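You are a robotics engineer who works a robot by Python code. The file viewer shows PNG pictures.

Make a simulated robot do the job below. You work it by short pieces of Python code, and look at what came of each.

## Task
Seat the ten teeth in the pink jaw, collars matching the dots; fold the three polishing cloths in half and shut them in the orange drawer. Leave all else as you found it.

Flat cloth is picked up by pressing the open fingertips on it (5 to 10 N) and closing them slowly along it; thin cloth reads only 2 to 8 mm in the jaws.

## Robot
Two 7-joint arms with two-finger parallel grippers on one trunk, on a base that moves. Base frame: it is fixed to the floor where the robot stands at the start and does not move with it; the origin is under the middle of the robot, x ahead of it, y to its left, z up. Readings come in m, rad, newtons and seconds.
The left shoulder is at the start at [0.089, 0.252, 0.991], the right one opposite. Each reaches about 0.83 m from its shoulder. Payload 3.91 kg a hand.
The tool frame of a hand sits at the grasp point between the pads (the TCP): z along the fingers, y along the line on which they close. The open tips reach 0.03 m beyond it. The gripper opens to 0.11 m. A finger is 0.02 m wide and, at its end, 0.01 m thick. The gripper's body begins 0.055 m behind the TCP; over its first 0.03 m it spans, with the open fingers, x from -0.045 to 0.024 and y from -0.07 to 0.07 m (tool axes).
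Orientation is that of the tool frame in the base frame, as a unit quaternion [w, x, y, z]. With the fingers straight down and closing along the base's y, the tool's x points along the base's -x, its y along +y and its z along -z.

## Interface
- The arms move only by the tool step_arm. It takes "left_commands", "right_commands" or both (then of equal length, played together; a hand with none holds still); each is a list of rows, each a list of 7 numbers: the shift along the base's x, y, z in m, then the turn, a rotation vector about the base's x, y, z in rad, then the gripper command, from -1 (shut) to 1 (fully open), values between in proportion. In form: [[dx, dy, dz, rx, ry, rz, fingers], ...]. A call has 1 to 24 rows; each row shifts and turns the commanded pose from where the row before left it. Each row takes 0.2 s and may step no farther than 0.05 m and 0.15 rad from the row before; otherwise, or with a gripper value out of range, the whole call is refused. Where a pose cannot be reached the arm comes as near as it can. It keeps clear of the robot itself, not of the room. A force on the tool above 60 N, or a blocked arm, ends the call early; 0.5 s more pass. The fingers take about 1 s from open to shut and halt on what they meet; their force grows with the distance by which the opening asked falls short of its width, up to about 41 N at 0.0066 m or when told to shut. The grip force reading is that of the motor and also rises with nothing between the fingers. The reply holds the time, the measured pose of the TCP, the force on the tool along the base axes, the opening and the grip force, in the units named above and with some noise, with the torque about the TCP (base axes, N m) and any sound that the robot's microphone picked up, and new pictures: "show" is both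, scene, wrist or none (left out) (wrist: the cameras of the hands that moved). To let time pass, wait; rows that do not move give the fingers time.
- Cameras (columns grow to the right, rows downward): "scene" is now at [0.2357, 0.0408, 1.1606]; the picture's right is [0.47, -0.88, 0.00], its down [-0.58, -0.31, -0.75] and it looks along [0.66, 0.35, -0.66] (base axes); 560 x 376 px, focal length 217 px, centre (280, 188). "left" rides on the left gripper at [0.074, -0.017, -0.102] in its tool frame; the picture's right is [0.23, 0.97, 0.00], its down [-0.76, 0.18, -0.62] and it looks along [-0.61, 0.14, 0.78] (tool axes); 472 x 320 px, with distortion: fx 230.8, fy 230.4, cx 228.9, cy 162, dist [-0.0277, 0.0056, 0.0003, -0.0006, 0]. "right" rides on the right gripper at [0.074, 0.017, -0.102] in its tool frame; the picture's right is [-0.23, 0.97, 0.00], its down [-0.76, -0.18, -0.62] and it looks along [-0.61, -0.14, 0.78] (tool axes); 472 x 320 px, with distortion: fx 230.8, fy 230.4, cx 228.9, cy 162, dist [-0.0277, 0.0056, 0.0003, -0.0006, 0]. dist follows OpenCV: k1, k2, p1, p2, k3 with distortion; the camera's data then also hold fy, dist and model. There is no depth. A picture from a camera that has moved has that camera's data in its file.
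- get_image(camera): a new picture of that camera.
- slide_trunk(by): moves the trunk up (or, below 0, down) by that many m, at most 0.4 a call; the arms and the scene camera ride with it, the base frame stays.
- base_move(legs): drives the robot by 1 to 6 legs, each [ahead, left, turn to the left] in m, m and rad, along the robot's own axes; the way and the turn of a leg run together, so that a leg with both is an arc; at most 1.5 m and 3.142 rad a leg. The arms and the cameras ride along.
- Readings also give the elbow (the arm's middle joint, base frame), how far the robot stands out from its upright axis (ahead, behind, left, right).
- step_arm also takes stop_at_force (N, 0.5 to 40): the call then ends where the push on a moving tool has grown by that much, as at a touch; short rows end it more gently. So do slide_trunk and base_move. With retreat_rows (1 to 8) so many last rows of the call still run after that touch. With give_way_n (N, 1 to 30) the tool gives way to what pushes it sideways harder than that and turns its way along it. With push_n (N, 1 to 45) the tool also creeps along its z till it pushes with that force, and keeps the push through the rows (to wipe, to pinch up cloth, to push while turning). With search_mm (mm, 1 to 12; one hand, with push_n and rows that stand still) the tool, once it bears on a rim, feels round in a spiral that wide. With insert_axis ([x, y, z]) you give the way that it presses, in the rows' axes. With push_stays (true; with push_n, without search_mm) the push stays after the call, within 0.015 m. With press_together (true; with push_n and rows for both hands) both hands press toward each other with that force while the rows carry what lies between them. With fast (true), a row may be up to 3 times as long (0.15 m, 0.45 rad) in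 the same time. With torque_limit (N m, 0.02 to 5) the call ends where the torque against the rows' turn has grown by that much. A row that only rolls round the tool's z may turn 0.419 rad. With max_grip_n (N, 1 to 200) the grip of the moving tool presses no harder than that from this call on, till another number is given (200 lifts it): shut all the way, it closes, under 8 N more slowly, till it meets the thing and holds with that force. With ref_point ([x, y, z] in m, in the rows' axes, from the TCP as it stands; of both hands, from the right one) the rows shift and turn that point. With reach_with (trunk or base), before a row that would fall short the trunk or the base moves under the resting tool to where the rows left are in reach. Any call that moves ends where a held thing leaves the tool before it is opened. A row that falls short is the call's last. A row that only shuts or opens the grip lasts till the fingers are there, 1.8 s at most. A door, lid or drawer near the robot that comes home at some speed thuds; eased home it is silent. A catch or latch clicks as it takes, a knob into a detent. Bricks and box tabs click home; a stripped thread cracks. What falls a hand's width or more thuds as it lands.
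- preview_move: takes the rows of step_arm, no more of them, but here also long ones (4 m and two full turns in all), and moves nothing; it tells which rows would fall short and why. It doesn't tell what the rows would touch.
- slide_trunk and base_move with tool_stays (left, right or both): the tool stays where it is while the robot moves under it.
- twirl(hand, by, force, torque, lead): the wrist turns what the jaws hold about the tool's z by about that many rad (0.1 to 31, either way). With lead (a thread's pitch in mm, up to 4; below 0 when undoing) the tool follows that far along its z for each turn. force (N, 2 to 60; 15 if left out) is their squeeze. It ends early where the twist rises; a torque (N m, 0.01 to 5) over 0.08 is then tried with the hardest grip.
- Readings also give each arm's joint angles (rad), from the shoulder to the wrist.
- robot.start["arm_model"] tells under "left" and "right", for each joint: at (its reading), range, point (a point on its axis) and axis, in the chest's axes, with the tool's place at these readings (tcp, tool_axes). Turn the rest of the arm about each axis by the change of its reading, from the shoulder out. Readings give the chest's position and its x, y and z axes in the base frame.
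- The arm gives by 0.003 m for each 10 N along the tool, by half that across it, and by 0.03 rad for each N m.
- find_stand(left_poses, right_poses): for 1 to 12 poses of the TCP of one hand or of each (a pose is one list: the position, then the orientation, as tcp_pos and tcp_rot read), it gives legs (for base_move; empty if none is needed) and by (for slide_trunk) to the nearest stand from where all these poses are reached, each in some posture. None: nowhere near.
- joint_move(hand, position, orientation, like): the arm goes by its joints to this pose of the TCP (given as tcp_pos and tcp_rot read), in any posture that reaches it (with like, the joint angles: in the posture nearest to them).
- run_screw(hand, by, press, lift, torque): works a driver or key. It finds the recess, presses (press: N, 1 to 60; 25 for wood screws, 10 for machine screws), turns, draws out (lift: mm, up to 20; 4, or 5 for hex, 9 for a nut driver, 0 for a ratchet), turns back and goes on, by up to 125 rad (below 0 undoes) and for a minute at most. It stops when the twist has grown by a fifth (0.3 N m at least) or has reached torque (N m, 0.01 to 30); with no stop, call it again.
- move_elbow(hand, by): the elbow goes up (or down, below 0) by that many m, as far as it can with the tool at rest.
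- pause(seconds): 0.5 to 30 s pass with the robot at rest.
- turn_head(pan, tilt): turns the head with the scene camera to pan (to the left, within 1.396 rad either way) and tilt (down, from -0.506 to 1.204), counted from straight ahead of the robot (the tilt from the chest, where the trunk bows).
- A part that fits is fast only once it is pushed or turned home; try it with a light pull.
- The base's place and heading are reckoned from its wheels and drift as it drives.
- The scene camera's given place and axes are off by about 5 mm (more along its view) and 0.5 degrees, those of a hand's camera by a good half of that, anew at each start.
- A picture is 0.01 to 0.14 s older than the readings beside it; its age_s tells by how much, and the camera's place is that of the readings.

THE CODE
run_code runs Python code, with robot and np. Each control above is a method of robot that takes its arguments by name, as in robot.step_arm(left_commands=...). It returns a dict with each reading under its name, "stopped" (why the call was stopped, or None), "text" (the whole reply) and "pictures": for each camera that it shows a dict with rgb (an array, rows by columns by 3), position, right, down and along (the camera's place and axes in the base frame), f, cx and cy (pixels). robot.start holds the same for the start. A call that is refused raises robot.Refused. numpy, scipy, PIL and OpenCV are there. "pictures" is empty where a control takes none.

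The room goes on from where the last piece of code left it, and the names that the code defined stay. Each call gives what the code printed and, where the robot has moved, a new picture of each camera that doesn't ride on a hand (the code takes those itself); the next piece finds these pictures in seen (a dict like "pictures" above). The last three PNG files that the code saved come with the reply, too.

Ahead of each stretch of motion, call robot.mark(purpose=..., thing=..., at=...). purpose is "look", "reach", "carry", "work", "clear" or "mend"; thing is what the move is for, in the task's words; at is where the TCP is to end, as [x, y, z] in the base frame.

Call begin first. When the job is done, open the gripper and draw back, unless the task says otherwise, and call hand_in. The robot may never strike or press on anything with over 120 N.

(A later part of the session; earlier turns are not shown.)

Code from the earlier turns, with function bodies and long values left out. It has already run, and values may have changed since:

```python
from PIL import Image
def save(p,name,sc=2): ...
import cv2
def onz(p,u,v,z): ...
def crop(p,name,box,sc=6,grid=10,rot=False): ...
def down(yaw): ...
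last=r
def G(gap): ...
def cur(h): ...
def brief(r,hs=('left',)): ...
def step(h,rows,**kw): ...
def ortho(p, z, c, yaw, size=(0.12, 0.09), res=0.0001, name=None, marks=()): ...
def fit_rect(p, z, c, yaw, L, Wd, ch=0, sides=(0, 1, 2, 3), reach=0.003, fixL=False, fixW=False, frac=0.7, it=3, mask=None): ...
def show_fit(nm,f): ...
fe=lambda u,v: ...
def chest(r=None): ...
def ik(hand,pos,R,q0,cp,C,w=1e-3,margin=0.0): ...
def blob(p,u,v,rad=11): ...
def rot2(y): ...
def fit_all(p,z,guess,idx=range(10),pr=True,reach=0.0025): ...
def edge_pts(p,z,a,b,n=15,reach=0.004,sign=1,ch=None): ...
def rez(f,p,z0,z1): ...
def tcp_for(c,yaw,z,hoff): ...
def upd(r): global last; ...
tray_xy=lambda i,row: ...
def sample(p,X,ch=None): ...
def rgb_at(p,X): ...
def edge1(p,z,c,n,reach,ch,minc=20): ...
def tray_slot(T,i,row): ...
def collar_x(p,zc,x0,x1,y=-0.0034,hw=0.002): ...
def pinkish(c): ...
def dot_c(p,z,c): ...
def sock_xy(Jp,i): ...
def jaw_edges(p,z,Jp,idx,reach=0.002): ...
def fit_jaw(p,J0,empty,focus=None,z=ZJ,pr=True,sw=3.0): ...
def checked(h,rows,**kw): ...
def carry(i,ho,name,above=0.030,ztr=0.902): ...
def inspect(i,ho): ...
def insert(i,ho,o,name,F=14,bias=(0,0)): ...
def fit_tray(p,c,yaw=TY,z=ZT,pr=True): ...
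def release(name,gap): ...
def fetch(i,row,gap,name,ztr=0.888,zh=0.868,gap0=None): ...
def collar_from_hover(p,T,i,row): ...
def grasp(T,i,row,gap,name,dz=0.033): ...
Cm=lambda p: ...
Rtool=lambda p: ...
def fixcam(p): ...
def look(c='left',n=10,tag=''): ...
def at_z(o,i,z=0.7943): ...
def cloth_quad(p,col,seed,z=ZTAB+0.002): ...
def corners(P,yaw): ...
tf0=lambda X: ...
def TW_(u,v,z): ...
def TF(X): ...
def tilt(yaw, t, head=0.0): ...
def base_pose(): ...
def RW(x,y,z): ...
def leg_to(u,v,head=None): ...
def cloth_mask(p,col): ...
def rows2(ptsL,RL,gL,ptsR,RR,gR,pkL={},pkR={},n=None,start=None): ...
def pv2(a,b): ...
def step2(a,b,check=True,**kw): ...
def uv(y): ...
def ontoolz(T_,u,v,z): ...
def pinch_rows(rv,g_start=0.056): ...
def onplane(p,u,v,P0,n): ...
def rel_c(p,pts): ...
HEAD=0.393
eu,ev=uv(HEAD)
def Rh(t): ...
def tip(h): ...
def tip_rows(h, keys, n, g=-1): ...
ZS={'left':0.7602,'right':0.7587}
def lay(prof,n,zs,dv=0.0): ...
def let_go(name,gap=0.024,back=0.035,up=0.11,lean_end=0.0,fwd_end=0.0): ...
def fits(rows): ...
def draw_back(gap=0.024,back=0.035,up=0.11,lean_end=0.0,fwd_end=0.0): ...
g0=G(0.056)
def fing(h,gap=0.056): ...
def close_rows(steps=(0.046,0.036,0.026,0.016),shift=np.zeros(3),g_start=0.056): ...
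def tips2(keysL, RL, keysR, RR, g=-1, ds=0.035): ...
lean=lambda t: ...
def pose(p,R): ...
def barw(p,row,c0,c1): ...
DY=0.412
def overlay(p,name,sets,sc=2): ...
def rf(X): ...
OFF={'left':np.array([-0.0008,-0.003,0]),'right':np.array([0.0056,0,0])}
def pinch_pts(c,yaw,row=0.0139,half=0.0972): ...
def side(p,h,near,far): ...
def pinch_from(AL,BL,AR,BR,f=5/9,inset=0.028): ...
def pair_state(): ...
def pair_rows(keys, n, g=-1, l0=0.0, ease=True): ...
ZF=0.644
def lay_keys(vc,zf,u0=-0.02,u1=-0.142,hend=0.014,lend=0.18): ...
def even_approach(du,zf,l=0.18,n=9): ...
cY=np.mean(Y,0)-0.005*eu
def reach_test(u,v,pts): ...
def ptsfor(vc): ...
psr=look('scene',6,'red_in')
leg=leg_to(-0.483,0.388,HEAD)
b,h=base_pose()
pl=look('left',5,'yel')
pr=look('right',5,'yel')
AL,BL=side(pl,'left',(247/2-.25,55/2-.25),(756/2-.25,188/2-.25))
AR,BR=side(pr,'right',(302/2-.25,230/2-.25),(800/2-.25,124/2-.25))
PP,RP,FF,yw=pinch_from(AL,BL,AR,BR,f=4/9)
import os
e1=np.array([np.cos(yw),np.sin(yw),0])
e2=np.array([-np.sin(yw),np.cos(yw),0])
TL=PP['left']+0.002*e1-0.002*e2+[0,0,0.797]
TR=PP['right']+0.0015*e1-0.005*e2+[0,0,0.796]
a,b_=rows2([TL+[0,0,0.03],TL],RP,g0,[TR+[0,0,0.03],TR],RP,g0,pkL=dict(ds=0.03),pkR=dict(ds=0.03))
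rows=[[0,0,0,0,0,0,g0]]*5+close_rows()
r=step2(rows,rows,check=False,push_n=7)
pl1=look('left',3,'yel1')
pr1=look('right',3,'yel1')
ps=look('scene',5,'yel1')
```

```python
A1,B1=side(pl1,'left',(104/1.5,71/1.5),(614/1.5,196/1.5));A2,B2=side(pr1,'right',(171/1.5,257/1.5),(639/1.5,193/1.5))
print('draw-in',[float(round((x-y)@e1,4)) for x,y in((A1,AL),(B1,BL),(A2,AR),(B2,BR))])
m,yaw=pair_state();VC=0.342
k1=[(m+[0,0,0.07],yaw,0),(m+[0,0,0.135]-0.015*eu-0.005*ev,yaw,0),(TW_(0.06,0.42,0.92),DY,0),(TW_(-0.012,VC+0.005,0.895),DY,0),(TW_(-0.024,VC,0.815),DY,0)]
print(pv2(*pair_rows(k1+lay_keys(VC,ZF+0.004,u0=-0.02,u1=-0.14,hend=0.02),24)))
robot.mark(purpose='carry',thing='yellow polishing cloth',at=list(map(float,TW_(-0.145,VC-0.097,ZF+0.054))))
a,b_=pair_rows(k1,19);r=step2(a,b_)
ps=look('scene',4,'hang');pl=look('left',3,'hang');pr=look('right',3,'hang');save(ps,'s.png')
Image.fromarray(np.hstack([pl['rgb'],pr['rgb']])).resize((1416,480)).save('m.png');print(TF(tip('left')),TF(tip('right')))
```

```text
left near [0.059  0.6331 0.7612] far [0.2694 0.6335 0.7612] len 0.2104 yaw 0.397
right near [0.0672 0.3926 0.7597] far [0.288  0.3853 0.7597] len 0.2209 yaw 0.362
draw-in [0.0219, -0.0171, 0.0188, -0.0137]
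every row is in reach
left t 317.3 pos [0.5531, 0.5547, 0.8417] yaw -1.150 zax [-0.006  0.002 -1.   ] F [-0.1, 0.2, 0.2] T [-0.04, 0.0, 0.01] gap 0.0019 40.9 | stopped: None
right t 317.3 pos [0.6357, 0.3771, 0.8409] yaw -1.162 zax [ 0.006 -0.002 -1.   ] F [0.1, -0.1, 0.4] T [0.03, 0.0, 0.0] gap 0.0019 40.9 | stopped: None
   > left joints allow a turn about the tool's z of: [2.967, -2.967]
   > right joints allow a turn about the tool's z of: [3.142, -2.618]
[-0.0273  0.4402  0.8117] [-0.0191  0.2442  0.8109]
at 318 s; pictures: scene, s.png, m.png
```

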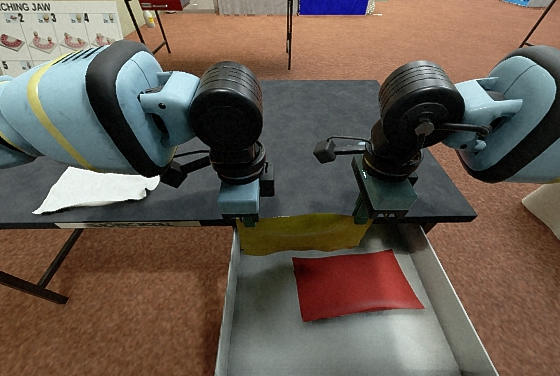

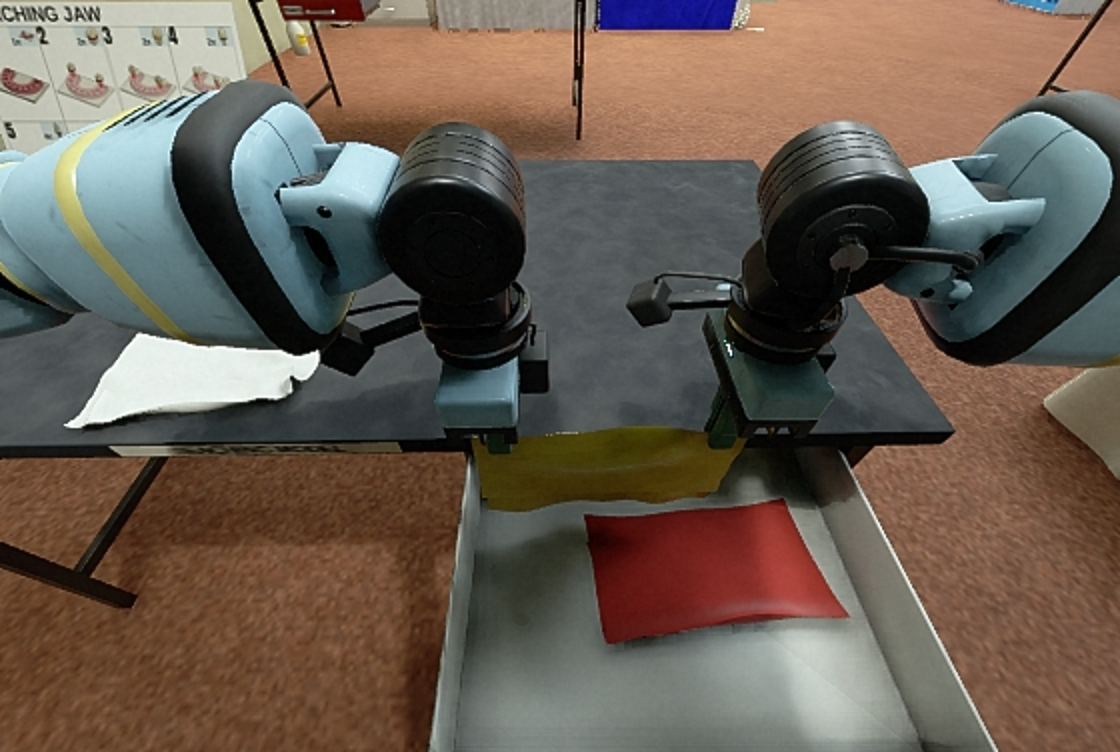

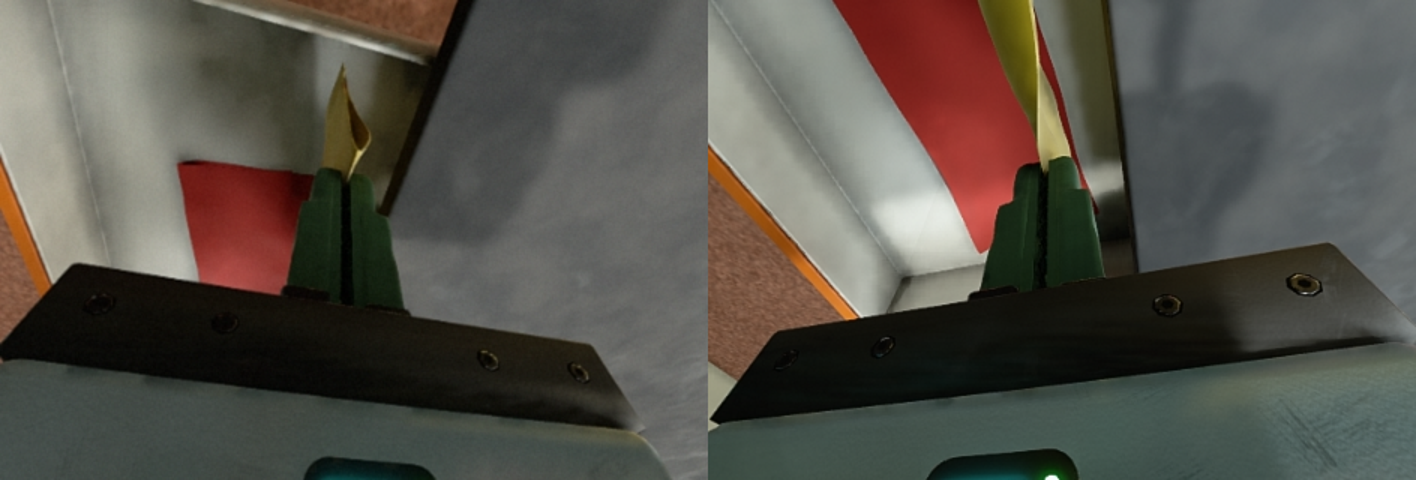

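```python
def lay_keys2(vc,zf,u0=-0.015,u1=-0.145,hend=0.018,lend=0.18):
    L=u0-u1
    return [(TW_(u0,vc,zf+0.14),DY,0),(TW_(u0-0.17*L,vc,zf+0.113),DY,0),(TW_(u0-0.43*L,vc,zf+0.08),DY,0.25*lend),(TW_(u0-0.72*L,vc,zf+0.042),DY,0.62*lend),(TW_(u1,vc,zf+hend),DY,lend)]
a,b_=pair_rows(lay_keys2(VC,ZF+0.003,u0=-0.017,u1=-0.144,hend=0.02),16);r=step2(a,b_)
ps=look('scene',4,'laid');pl=look('left',3,'laid');pr=look('right',3,'laid');save(ps,'s.png')
Image.fromarray(np.hstack([pl['rgb'],pr['rgb']])).resize((1416,480)).save('m.png');print(TF(pair_state()[0]),last['left_joint angles'],last['right_joint angles'])
```

```text
left t 321.2 pos [0.4365, 0.5056, 0.6975] yaw -1.162 zax [ 0.166  0.067 -0.984] F [0.0, 0.1, 0.5] T [-0.02, 0.05, 0.01] gap 0.0019 41.1 | stopped: None
right t 321.2 pos [0.5187, 0.328, 0.6966] yaw -1.157 zax [ 0.16   0.074 -0.984] F [0.5, -0.1, 0.1] T [0.01, 0.09, 0.02] gap 0.0019 41.1 | stopped: None
   > left joints allow a turn about the tool's z of: [3.84, -2.793]
   > right joints allow a turn about the tool's z of: [3.142, -3.665]
[-0.1446  0.3419  0.6675] [2.026, 0.342, -1.847, 2.342, 1.058, -1.534, 0.503] [1.984, 0.7, -1.838, 2.487, -2.168, 1.503, 0.257]
at 321 s; pictures: scene, s.png, m.png
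```

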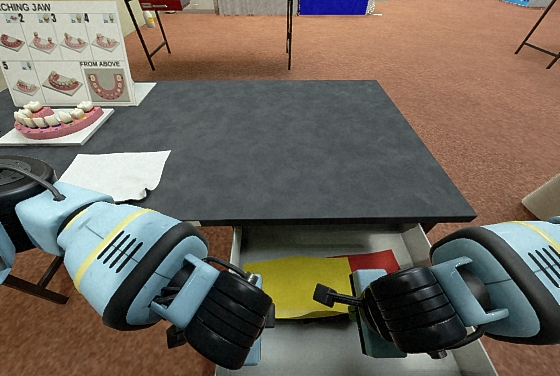

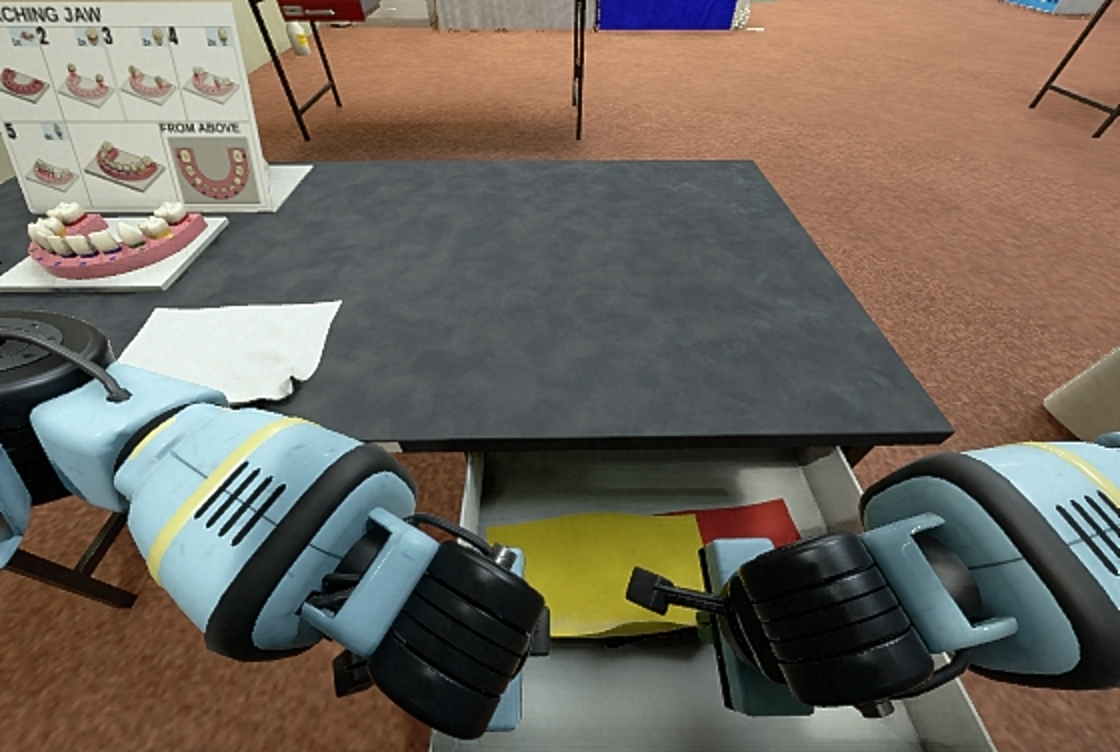

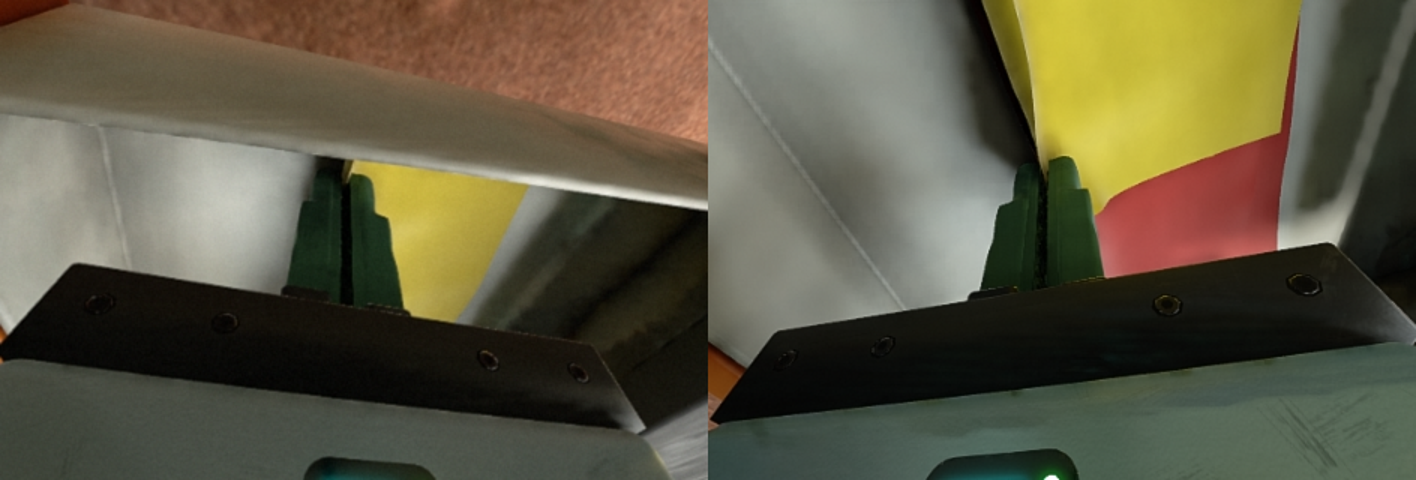

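```python
W=[onz(ps,x/2-.25,y/2-.25,0.761) for x,y in[(155,308),(342,300)]];print([TF(w)[:2].round(4) for w in W])
d=W[0]-W[1];yW=np.arctan2(d[1],d[0])-np.pi/2;e1=np.array([np.cos(yW),np.sin(yW),0]);print(yW,np.linalg.norm(d))
cW=(W[0]+W[1])/2-0.125*e1-0.004*eu
PP,RP=pinch_pts(cW,yW);print({h:TF(PP[h]).round(4) for h in PP})
b,h=base_pose();goal=TW_(-0.46,0.80,0)[:2];shift=np.r_[goal-b,0]
K={}
for hd in('left','right'):
    p0,R0=cur(hd);t=PP[hd]-shift+[0,0,0.885]-0.02*eu
    k1=p0+[0,0,0.06];K[hd]=[k1,np.r_[(k1+0.06*eu)[:2],0.87],t]
pk=dict(rot_span=(0.0,0.5),g_from=G(0.03),g_at=0.2,blend=0.07,ds=0.048)
a,b_=rows2(K['left'],RP,g0,K['right'],RP,g0,pkL=pk,pkR=pk);print(len(a),pv2(a,b_))
pp=cur('right')[0]+np.cumsum(np.array(b_)[:,:3],0);print(np.round([TF(x) for x in pp],3))
```

```text
[array([0.2325, 0.9508]), array([0.2493, 0.6957])]
0.460479402912374 0.2557138705517445
{'left': array([0.1226, 0.914 , 0.    ]), 'right': array([0.1328, 0.7134, 0.    ])}
10 every row is in reach
[[-0.145  0.244  0.714]
 [-0.14   0.244  0.749]
 [-0.127  0.244  0.791]
 [-0.105  0.245  0.83 ]
 [-0.073  0.25   0.86 ]
 [-0.033  0.261  0.874]
 [ 0.009  0.275  0.878]
 [ 0.051  0.289  0.881]
 [ 0.08   0.298  0.884]
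 [ 0.093  0.302  0.885]]
at 321 s; pictures: scene
```

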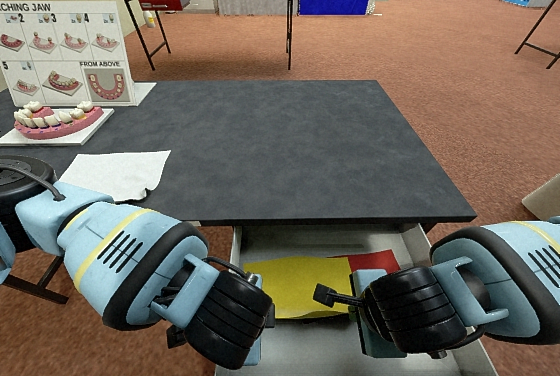

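```python
robot.mark(purpose='clear',thing='yellow polishing cloth',at=list(map(float,K['right'][1])))
z=[[0,0,0,0,0,0,G(0.03)]];r=step2(z,z,check=False)
pr=look('right',3,'rel')
r=step2(a,b_)
psy=look('scene',8,'yel_in');pl=look('left',3,'up')
ortho(psy,0.65,TW_(-0.08,0.29,0),DY,size=(0.46,0.26),res=0.0004,name='o.png');crop(psy,'c.png',(215,230,440,345),5)
Image.fromarray(np.hstack([pl['rgb'],pr['rgb']])).resize((1416,480)).save('m.png')
```

```text
left t 321.8 pos [0.4365, 0.5056, 0.6975] yaw -1.162 zax [ 0.166  0.067 -0.984] F [0.0, -0.3, 0.5] T [0.04, 0.02, 0.01] gap 0.03 0.1 | stopped: None
right t 321.8 pos [0.5188, 0.3281, 0.6966] yaw -1.158 zax [ 0.16   0.074 -0.984] F [0.5, -0.3, 0.2] T [0.04, 0.08, 0.03] gap 0.03 0.0 | stopped: None
   > left joints allow a turn about the tool's z of: [3.84, -2.793]
   > right joints allow a turn about the tool's z of: [3.142, -3.665]
left t 324.3 pos [0.6306, 0.6556, 0.8852] yaw -1.113 zax [-0.004 -0.002 -1.   ] F [0.0, -0.1, 0.2] T [0.01, 0.0, 0.0] gap 0.0559 0.1 | stopped: None
right t 324.3 pos [0.7172, 0.4738, 0.885] yaw -1.110 zax [ 0.  0. -1.] F [0.0, -0.4, 0.2] T [0.06, 0.0, 0.0] gap 0.0559 0.0 | stopped: None
   > left joints allow a turn about the tool's z of: [2.443, -3.316]
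   > right joints allow a turn about the tool's z of: [3.491, -2.443]
at 324 s; pictures: scene, o.png, c.png, m.png
```

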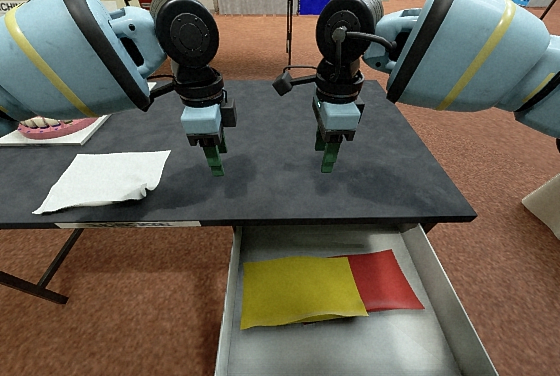

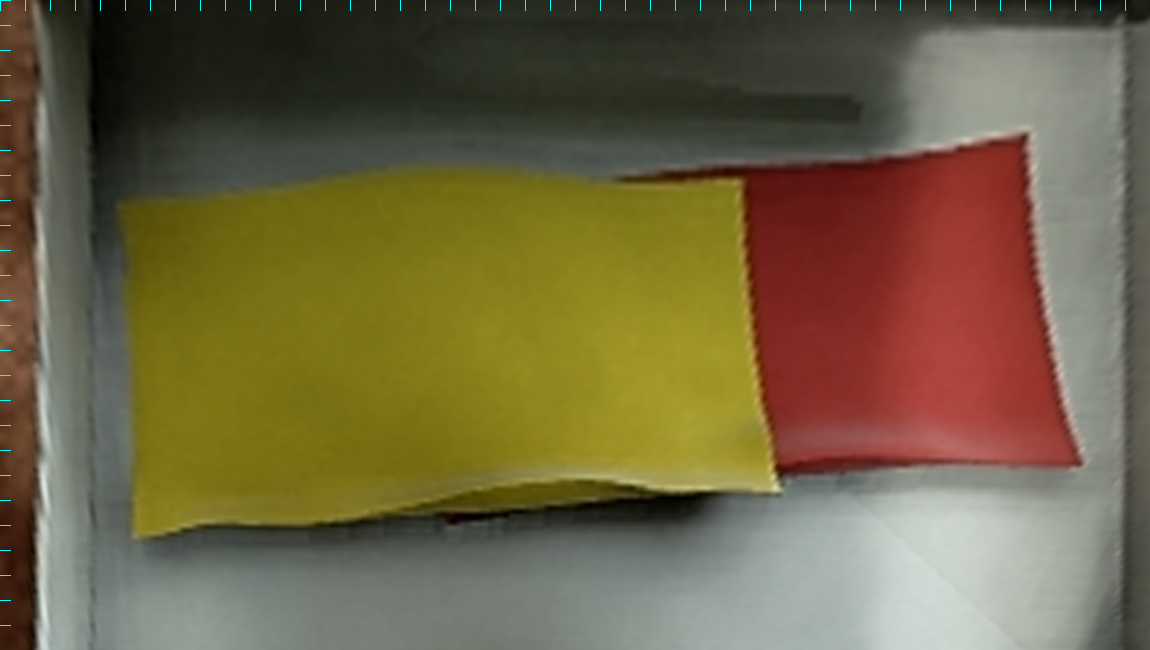

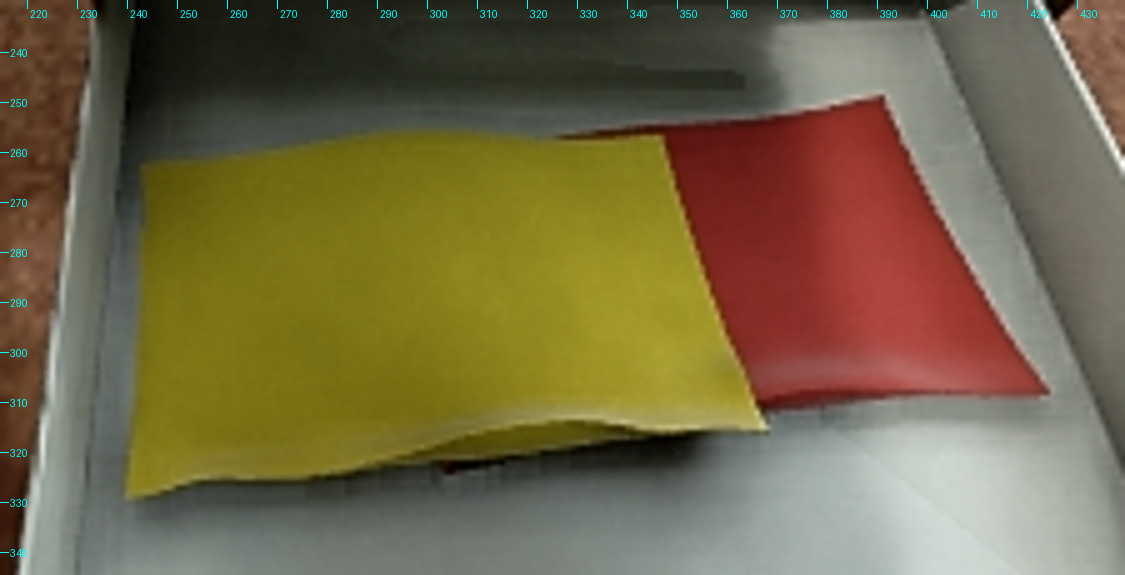

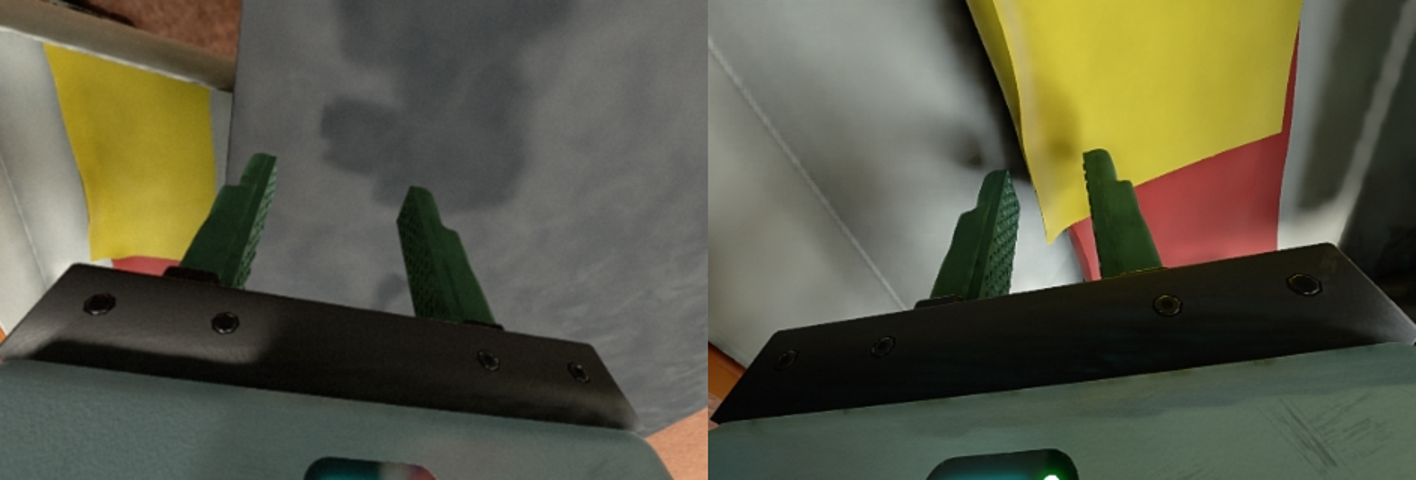

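```python
robot.mark(purpose='reach',thing='white polishing cloth',at=list(map(float,PP['right']+[0,0,0.79])))
leg=leg_to(-0.46,0.80,HEAD);print(leg)
r=upd(robot.base_move(legs=[leg]));brief(r,('left','right'))
b,h=base_pose();print(TF(np.r_[b,0]),h)
ps=look('scene',8,'wh');pl=look('left',8,'wh');pr=look('right',8,'wh');save(pl,'l.png');save(pr,'r.png');save(ps,'s.png')
```

```text
[0.018783479005950402, 0.41126487381899185, 0.0011473559848357295]
left t 328.7 pos [0.4925, 1.0393, 0.8849] yaw -1.113 zax [ 0.  0. -1.] F [0.2, 0.4, 0.0] T [-0.06, 0.04, 0.0] gap 0.0559 0.0 | stopped: None
right t 328.7 pos [0.5791, 0.8573, 0.8848] yaw -1.113 zax [ 0.003  0.001 -1.   ] F [-0.1, 0.1, 0.5] T [0.01, -0.01, 0.0] gap 0.0559 0.0 | stopped: None
[-0.462  0.794  0.   ] 0.39055265093850455
at 329 s; pictures: scene, l.png, r.png, s.png
```

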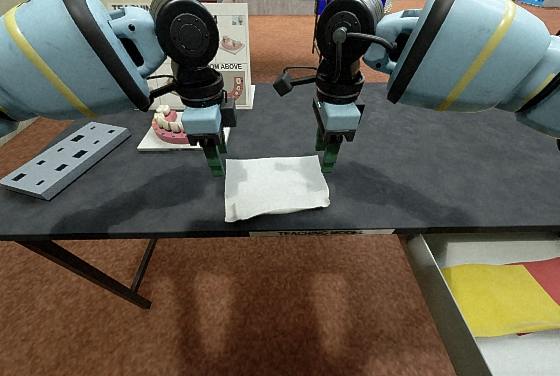

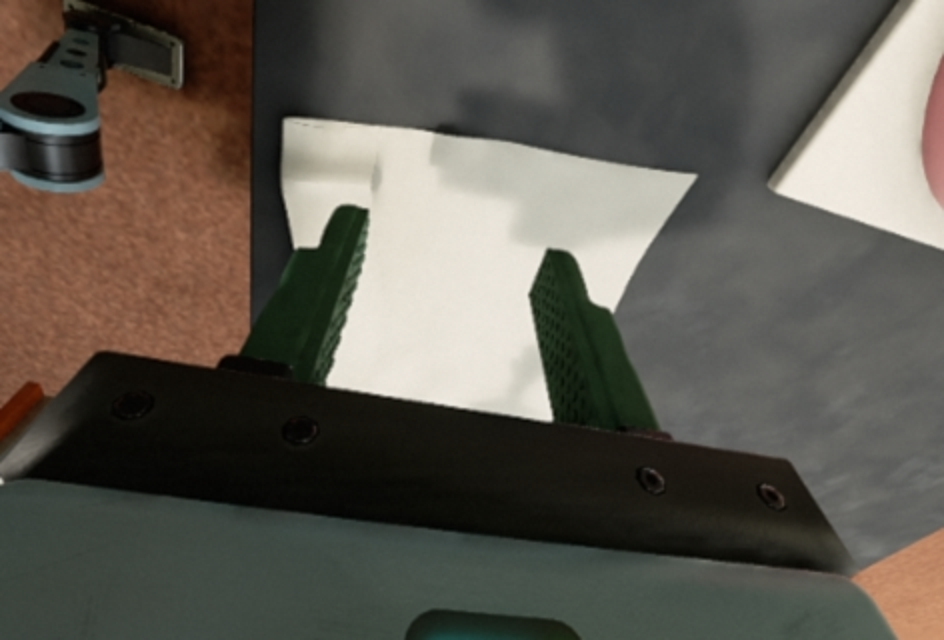

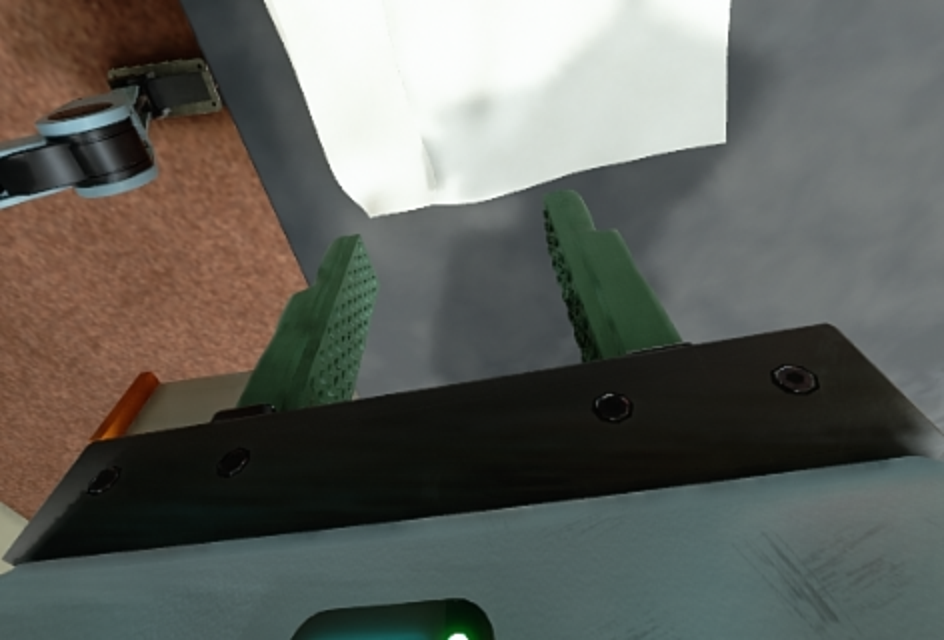

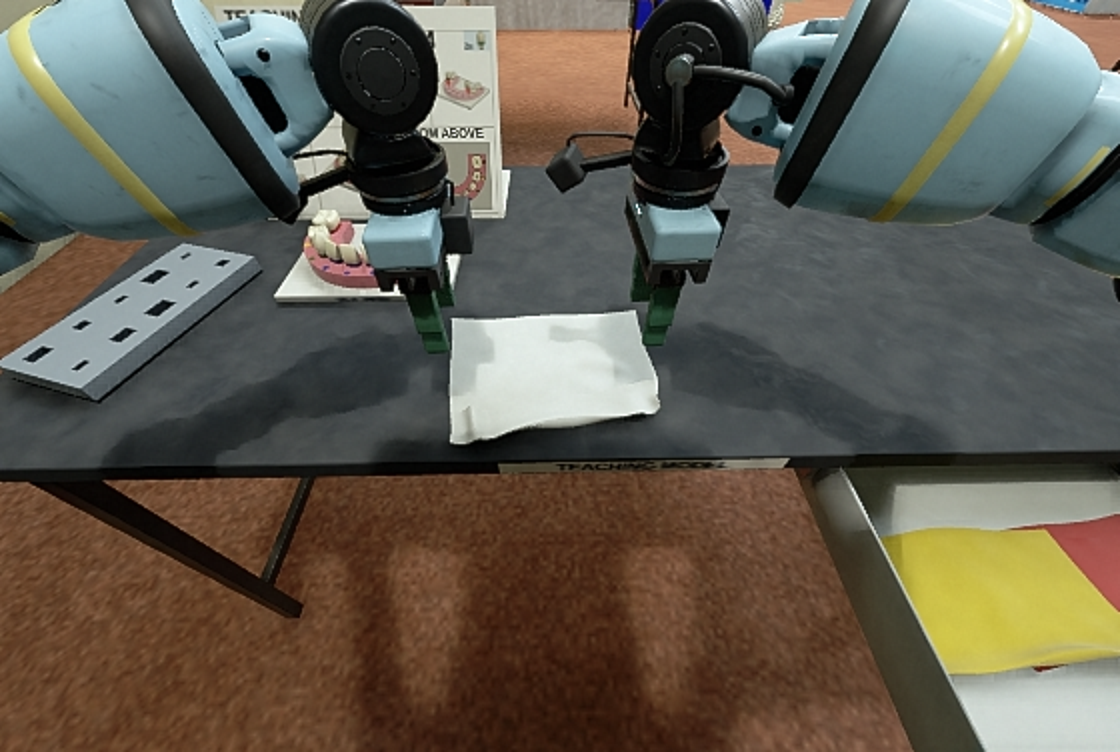

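```python
zL=ZS['left']+.001;zR=ZS['right']+.001
BL=onz(pl,698/2-.25,174/2-.25,zL);BR=onz(pr,725/2-.25,143/2-.25,zR)
AL=onz(pl,284/2,118/2,zL);AR=onz(pr,372/2,217/2,zR);print([TF(x).round(4) for x in(BL,BR,AL,AR)])
d=BL-BR;yw=np.arctan2(d[1],d[0])-np.pi/2;print(yw,np.arctan2(*(BL-AL)[1::-1]),np.arctan2(*(BR-AR)[1::-1]))
yw=0.50;e1=np.array([np.cos(yw),np.sin(yw),0]);e2=np.array([-np.sin(yw),np.cos(yw),0])
FL=BL-0.110*e1-0.029*e2;FR=BR-0.110*e1+0.024*e2
def fm(F,gap=0.056): return [np.array([F+s*y*e1+x*e2 for x,y in((.01,gap/2),(-.01,gap/2),(-.01,gap/2+.01),(.01,gap/2+.01))]) for s in(1,-1)]
def enh(p,z,c,marks,name):
    q=dict(p);f=p['f32'].mean(2);g=np.clip((f-cv2.GaussianBlur(f,(0,0),5))*14+f*0.6,0,255);q['f32']=np.repeat(g[...,None],3,2).astype(np.float32)
    ortho(q,z,c,yw,size=(0.2,0.28),res=0.00035,name=name,marks=marks);im=np.array(Image.open(name));os.remove(name);return im
Image.fromarray(np.hstack([enh(pl,zL,FL-0.04*e2,fm(FL)+[BL],'a.png'),enh(pr,zR,FR+0.04*e2,fm(FR)+[BR],'b.png')])).save('m.png')
ortho(ps,0.762,TW_(0.14,0.81,0),yw,size=(0.34,0.28),res=0.0004,name='o.png',marks=fm(FL)+fm(FR))
```

```text
[array([0.2193, 0.9375, 0.7612]), array([0.2424, 0.6954, 0.7597]), array([0.0194, 0.9044, 0.7612]), array([0.0629, 0.6856, 0.7597])]
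0.49010843225712364 0.5592132897531417 0.44951840154270545
at 329 s; pictures: m.png, o.png
```

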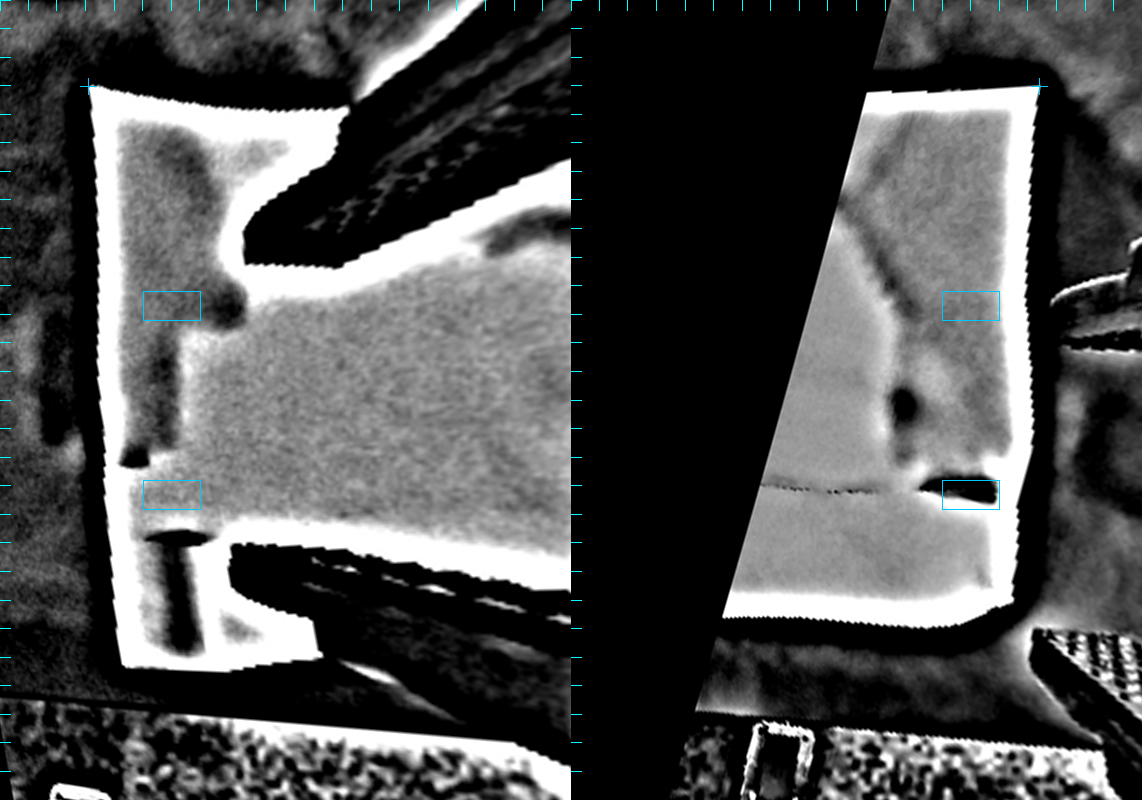

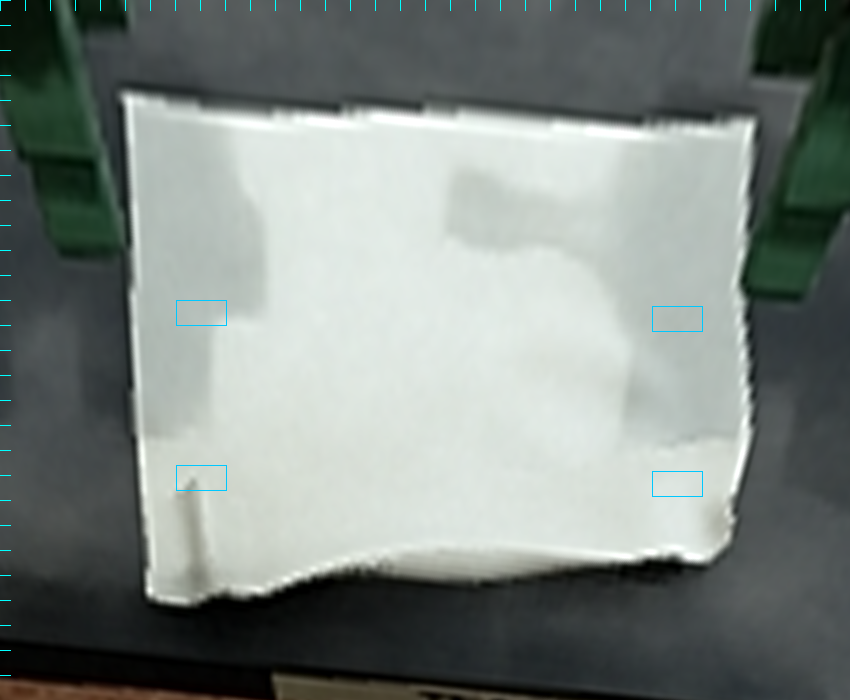

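```python
FL=BL-0.1135*e1-0.031*e2;FR=BR-0.1115*e1+0.029*e2;RP=down(yw-np.pi/2)
TL=np.r_[(FL-RP.apply(OFF['left']))[:2],ZS['left']+0.034];TR=np.r_[(FR-RP.apply(OFF['right']))[:2],ZS['right']+0.0335]
a,b_=rows2([TL+[0,0,0.035],TL],RP,G(0.048),[TR+[0,0,0.035],TR],RP,G(0.024),pkL=dict(ds=0.028),pkR=dict(ds=0.028))
robot.mark(purpose='reach',thing='white polishing cloth',at=list(map(float,TR)))
r=step2(a,b_)
pr0=look('right',3,'w0')
gw=G(0.048);z=[[0,0,0,0,0,0,gw]];r=step2(z,z,check=False)
pl1=look('left',4,'w1');pr1=look('right',4,'w1')
def hp(p):
    f=p['f32'].mean(2);g=np.clip((f-cv2.GaussianBlur(f,(0,0),6))*6+f*0.65,0,255);return np.repeat(g[...,None],3,2).astype(np.uint8)
Image.fromarray(np.vstack([np.hstack([hp(pr0),hp(pr1)])[:220],np.hstack([pl1['rgb'],pr1['rgb']])[:220]])).resize((1510,704),Image.BICUBIC).save('m.png')
```

```text
left t 330.1 pos [0.5066, 1.0292, 0.7939] yaw -1.071 zax [-0.004  0.    -1.   ] F [0.2, 0.1, 0.2] T [-0.01, 0.03, 0.01] gap 0.0479 0.0 | stopped: None
right t 330.1 pos [0.5946, 0.8612, 0.7918] yaw -1.073 zax [-0.001 -0.002 -1.   ] F [0.2, -0.2, 0.3] T [0.04, 0.04, 0.0] gap 0.0239 0.0 | stopped: None
   > left joints allow a turn about the tool's z of: [2.618, -3.316]
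   > right joints allow a turn about the tool's z of: [3.491, -2.269]
left t 330.6 pos [0.5066, 1.0291, 0.794] yaw -1.071 zax [-0.004  0.    -1.   ] F [0.1, 0.3, 0.2] T [-0.04, 0.01, 0.01] gap 0.0479 0.1 | stopped: None
right t 330.6 pos [0.5947, 0.8612, 0.7919] yaw -1.073 zax [ 0.002 -0.001 -1.   ] F [0.2, -0.1, 0.5] T [0.02, 0.04, 0.0] gap 0.0479 0.0 | stopped: None
   > left joints allow a turn about the tool's z of: [2.618, -3.316]
   > right joints allow a turn about the tool's z of: [3.491, -2.269]
at 331 s; pictures: scene, m.png
```

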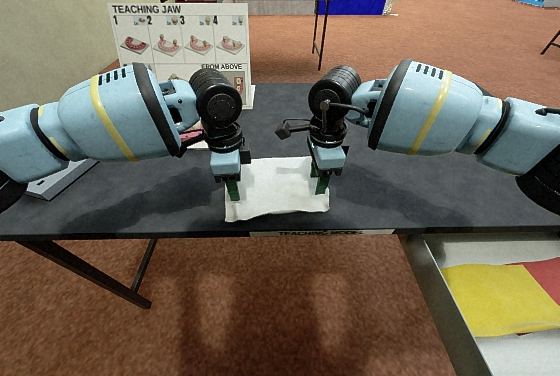

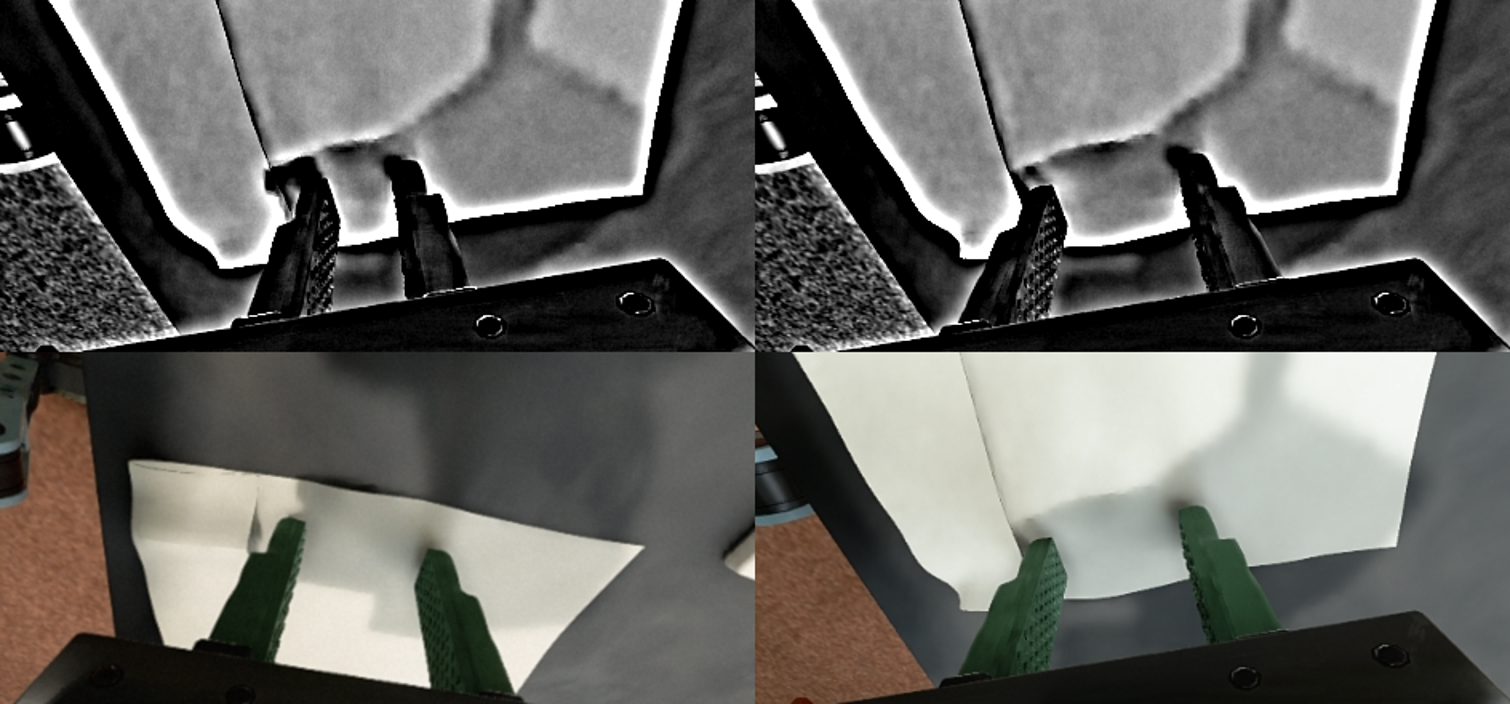

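```python
robot.mark(purpose='work',thing='white polishing cloth',at=list(map(float,TR-[0,0,0.003])))
rows=[[0,0,0,0,0,0,gw]]*4+close_rows(steps=(0.040,0.032,0.024,0.016),g_start=0.048)
r=step2(rows,rows,check=False,push_n=7)
pl1=look('left',4,'w2');pr1=look('right',4,'w2');ps=look('scene',5,'w2')
Image.fromarray(np.vstack([np.hstack([hp(pl1),hp(pr1)])[:220],np.hstack([pl1['rgb'],pr1['rgb']])[:220]])).resize((1510,704),Image.BICUBIC).save('m.png')
ortho(ps,0.762,TW_(0.14,0.81,0),yw,size=(0.34,0.28),res=0.0004,name='o.png',marks=[BL,BR])
```

```text
left t 334.2 pos [0.506, 1.0282, 0.7903] yaw -1.071 zax [-0.004  0.    -1.   ] F [-1.7, 0.0, 7.1] T [-0.02, 0.13, 0.01] gap 0.0 31.6 | stopped: None
right t 334.2 pos [0.5945, 0.861, 0.7894] yaw -1.075 zax [ 0.008  0.002 -1.   ] F [1.1, -0.5, 7.1] T [-0.08, 0.01, 0.01] gap 0.0019 41.3 | stopped: None
   > left joints allow a turn about the tool's z of: [2.618, -3.316]
   > right joints allow a turn about the tool's z of: [3.665, -2.269]
at 334 s; pictures: scene, m.png, o.png
```

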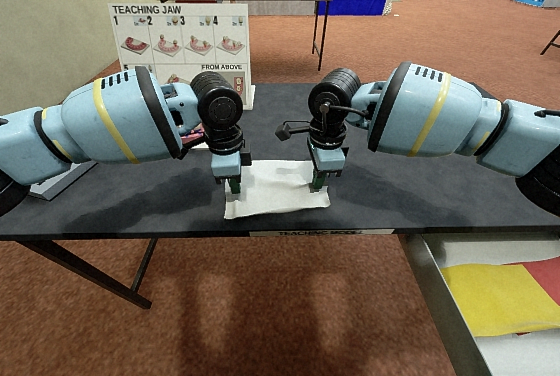

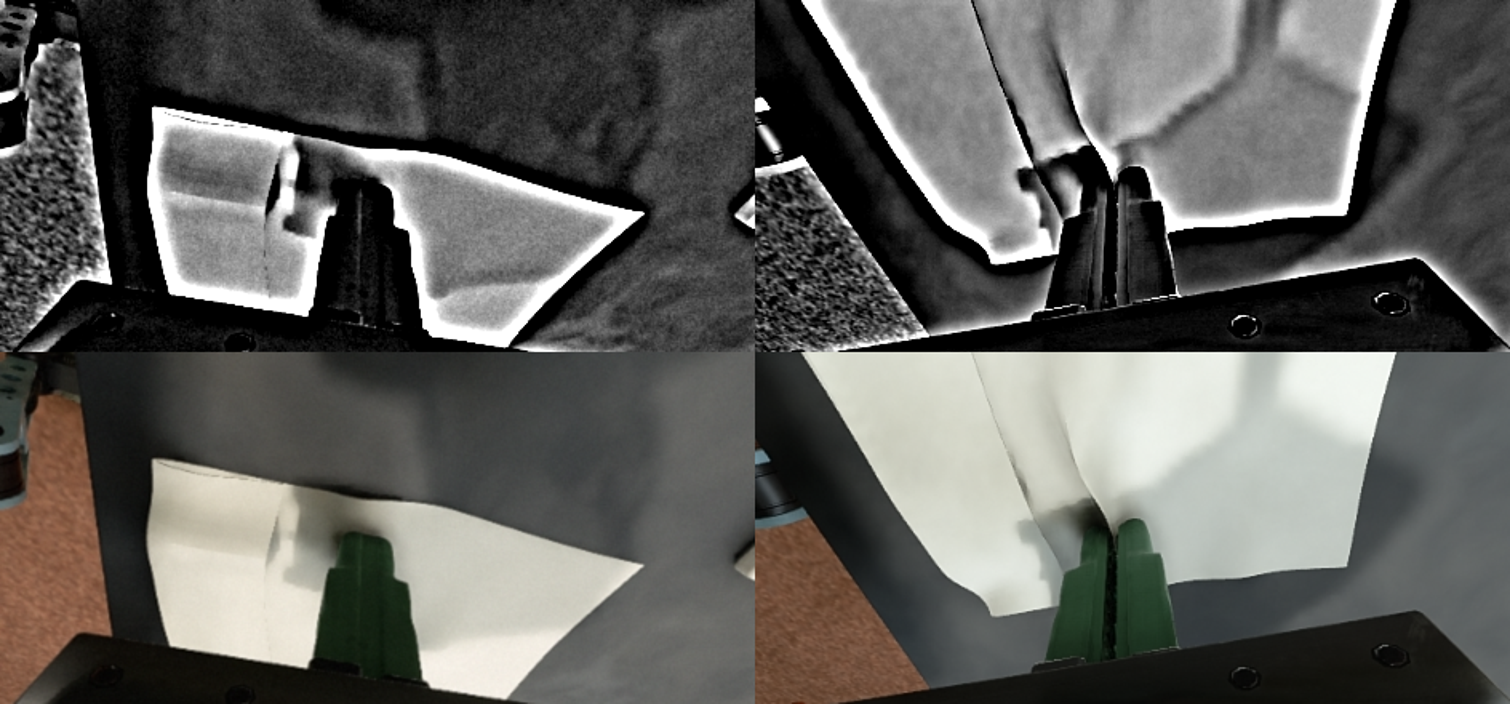

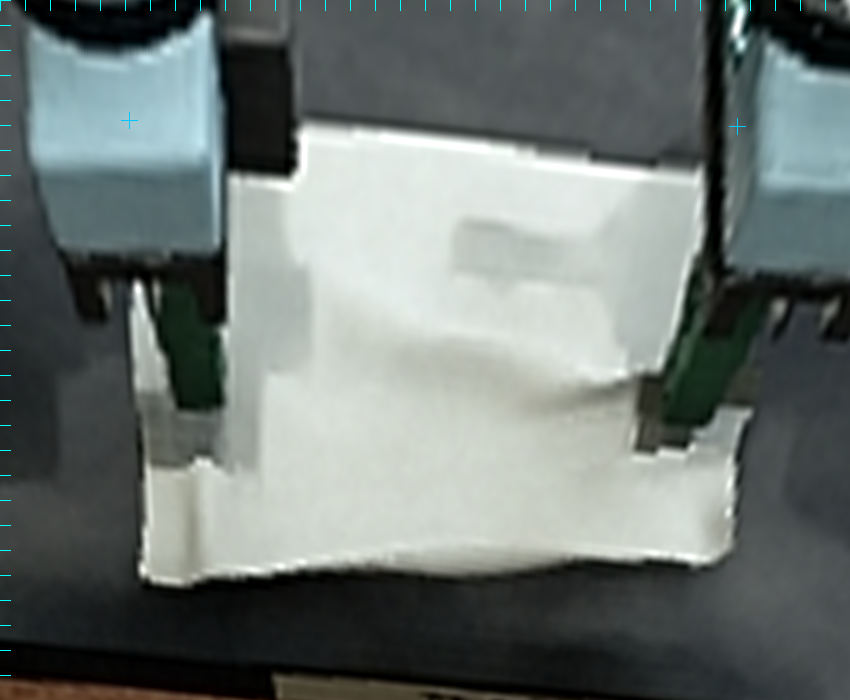

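```python
robot.mark(purpose='mend',thing='white polishing cloth',at=list(map(float,cur('left')[0]+0.006*e1)))
gw=G(0.06)
r=step('left',[[0,0,0.014,0,0,0,-1],[*map(float,0.005*e1+[0,0,0.008]),0,0,0,gw],[0,0,0,0,0,0,gw]])
pl2=look('left',8,'w3');ps=look('scene',6,'w3')
Image.fromarray(np.vstack([hp(pl2)[:220],pl2['rgb'][:220]])).resize((944,880),Image.BICUBIC).save('m.png')
Fc=tip('left')+cur('left')[1].apply(OFF['left'])
Image.fromarray(np.hstack([enh(pl,zL,FL-0.04*e2,fm(FL,0.048)+[BL],'a.png'),enh(pl2,zL,FL-0.04*e2,fm(np.r_[Fc[:2],zL],0.06)+[BL],'b.png')])).save('o.png')
```

```text
left t 335.4 pos [0.5104, 1.0312, 0.809] yaw -1.073 zax [-0.001  0.003 -1.   ] F [-0.3, 0.1, 0.2] T [-0.02, -0.03, 0.0] gap 0.0604 0.0 | stopped: None
   > left joints allow a turn about the tool's z of: [2.618, -3.316]
at 335 s; pictures: scene, m.png, o.png
```

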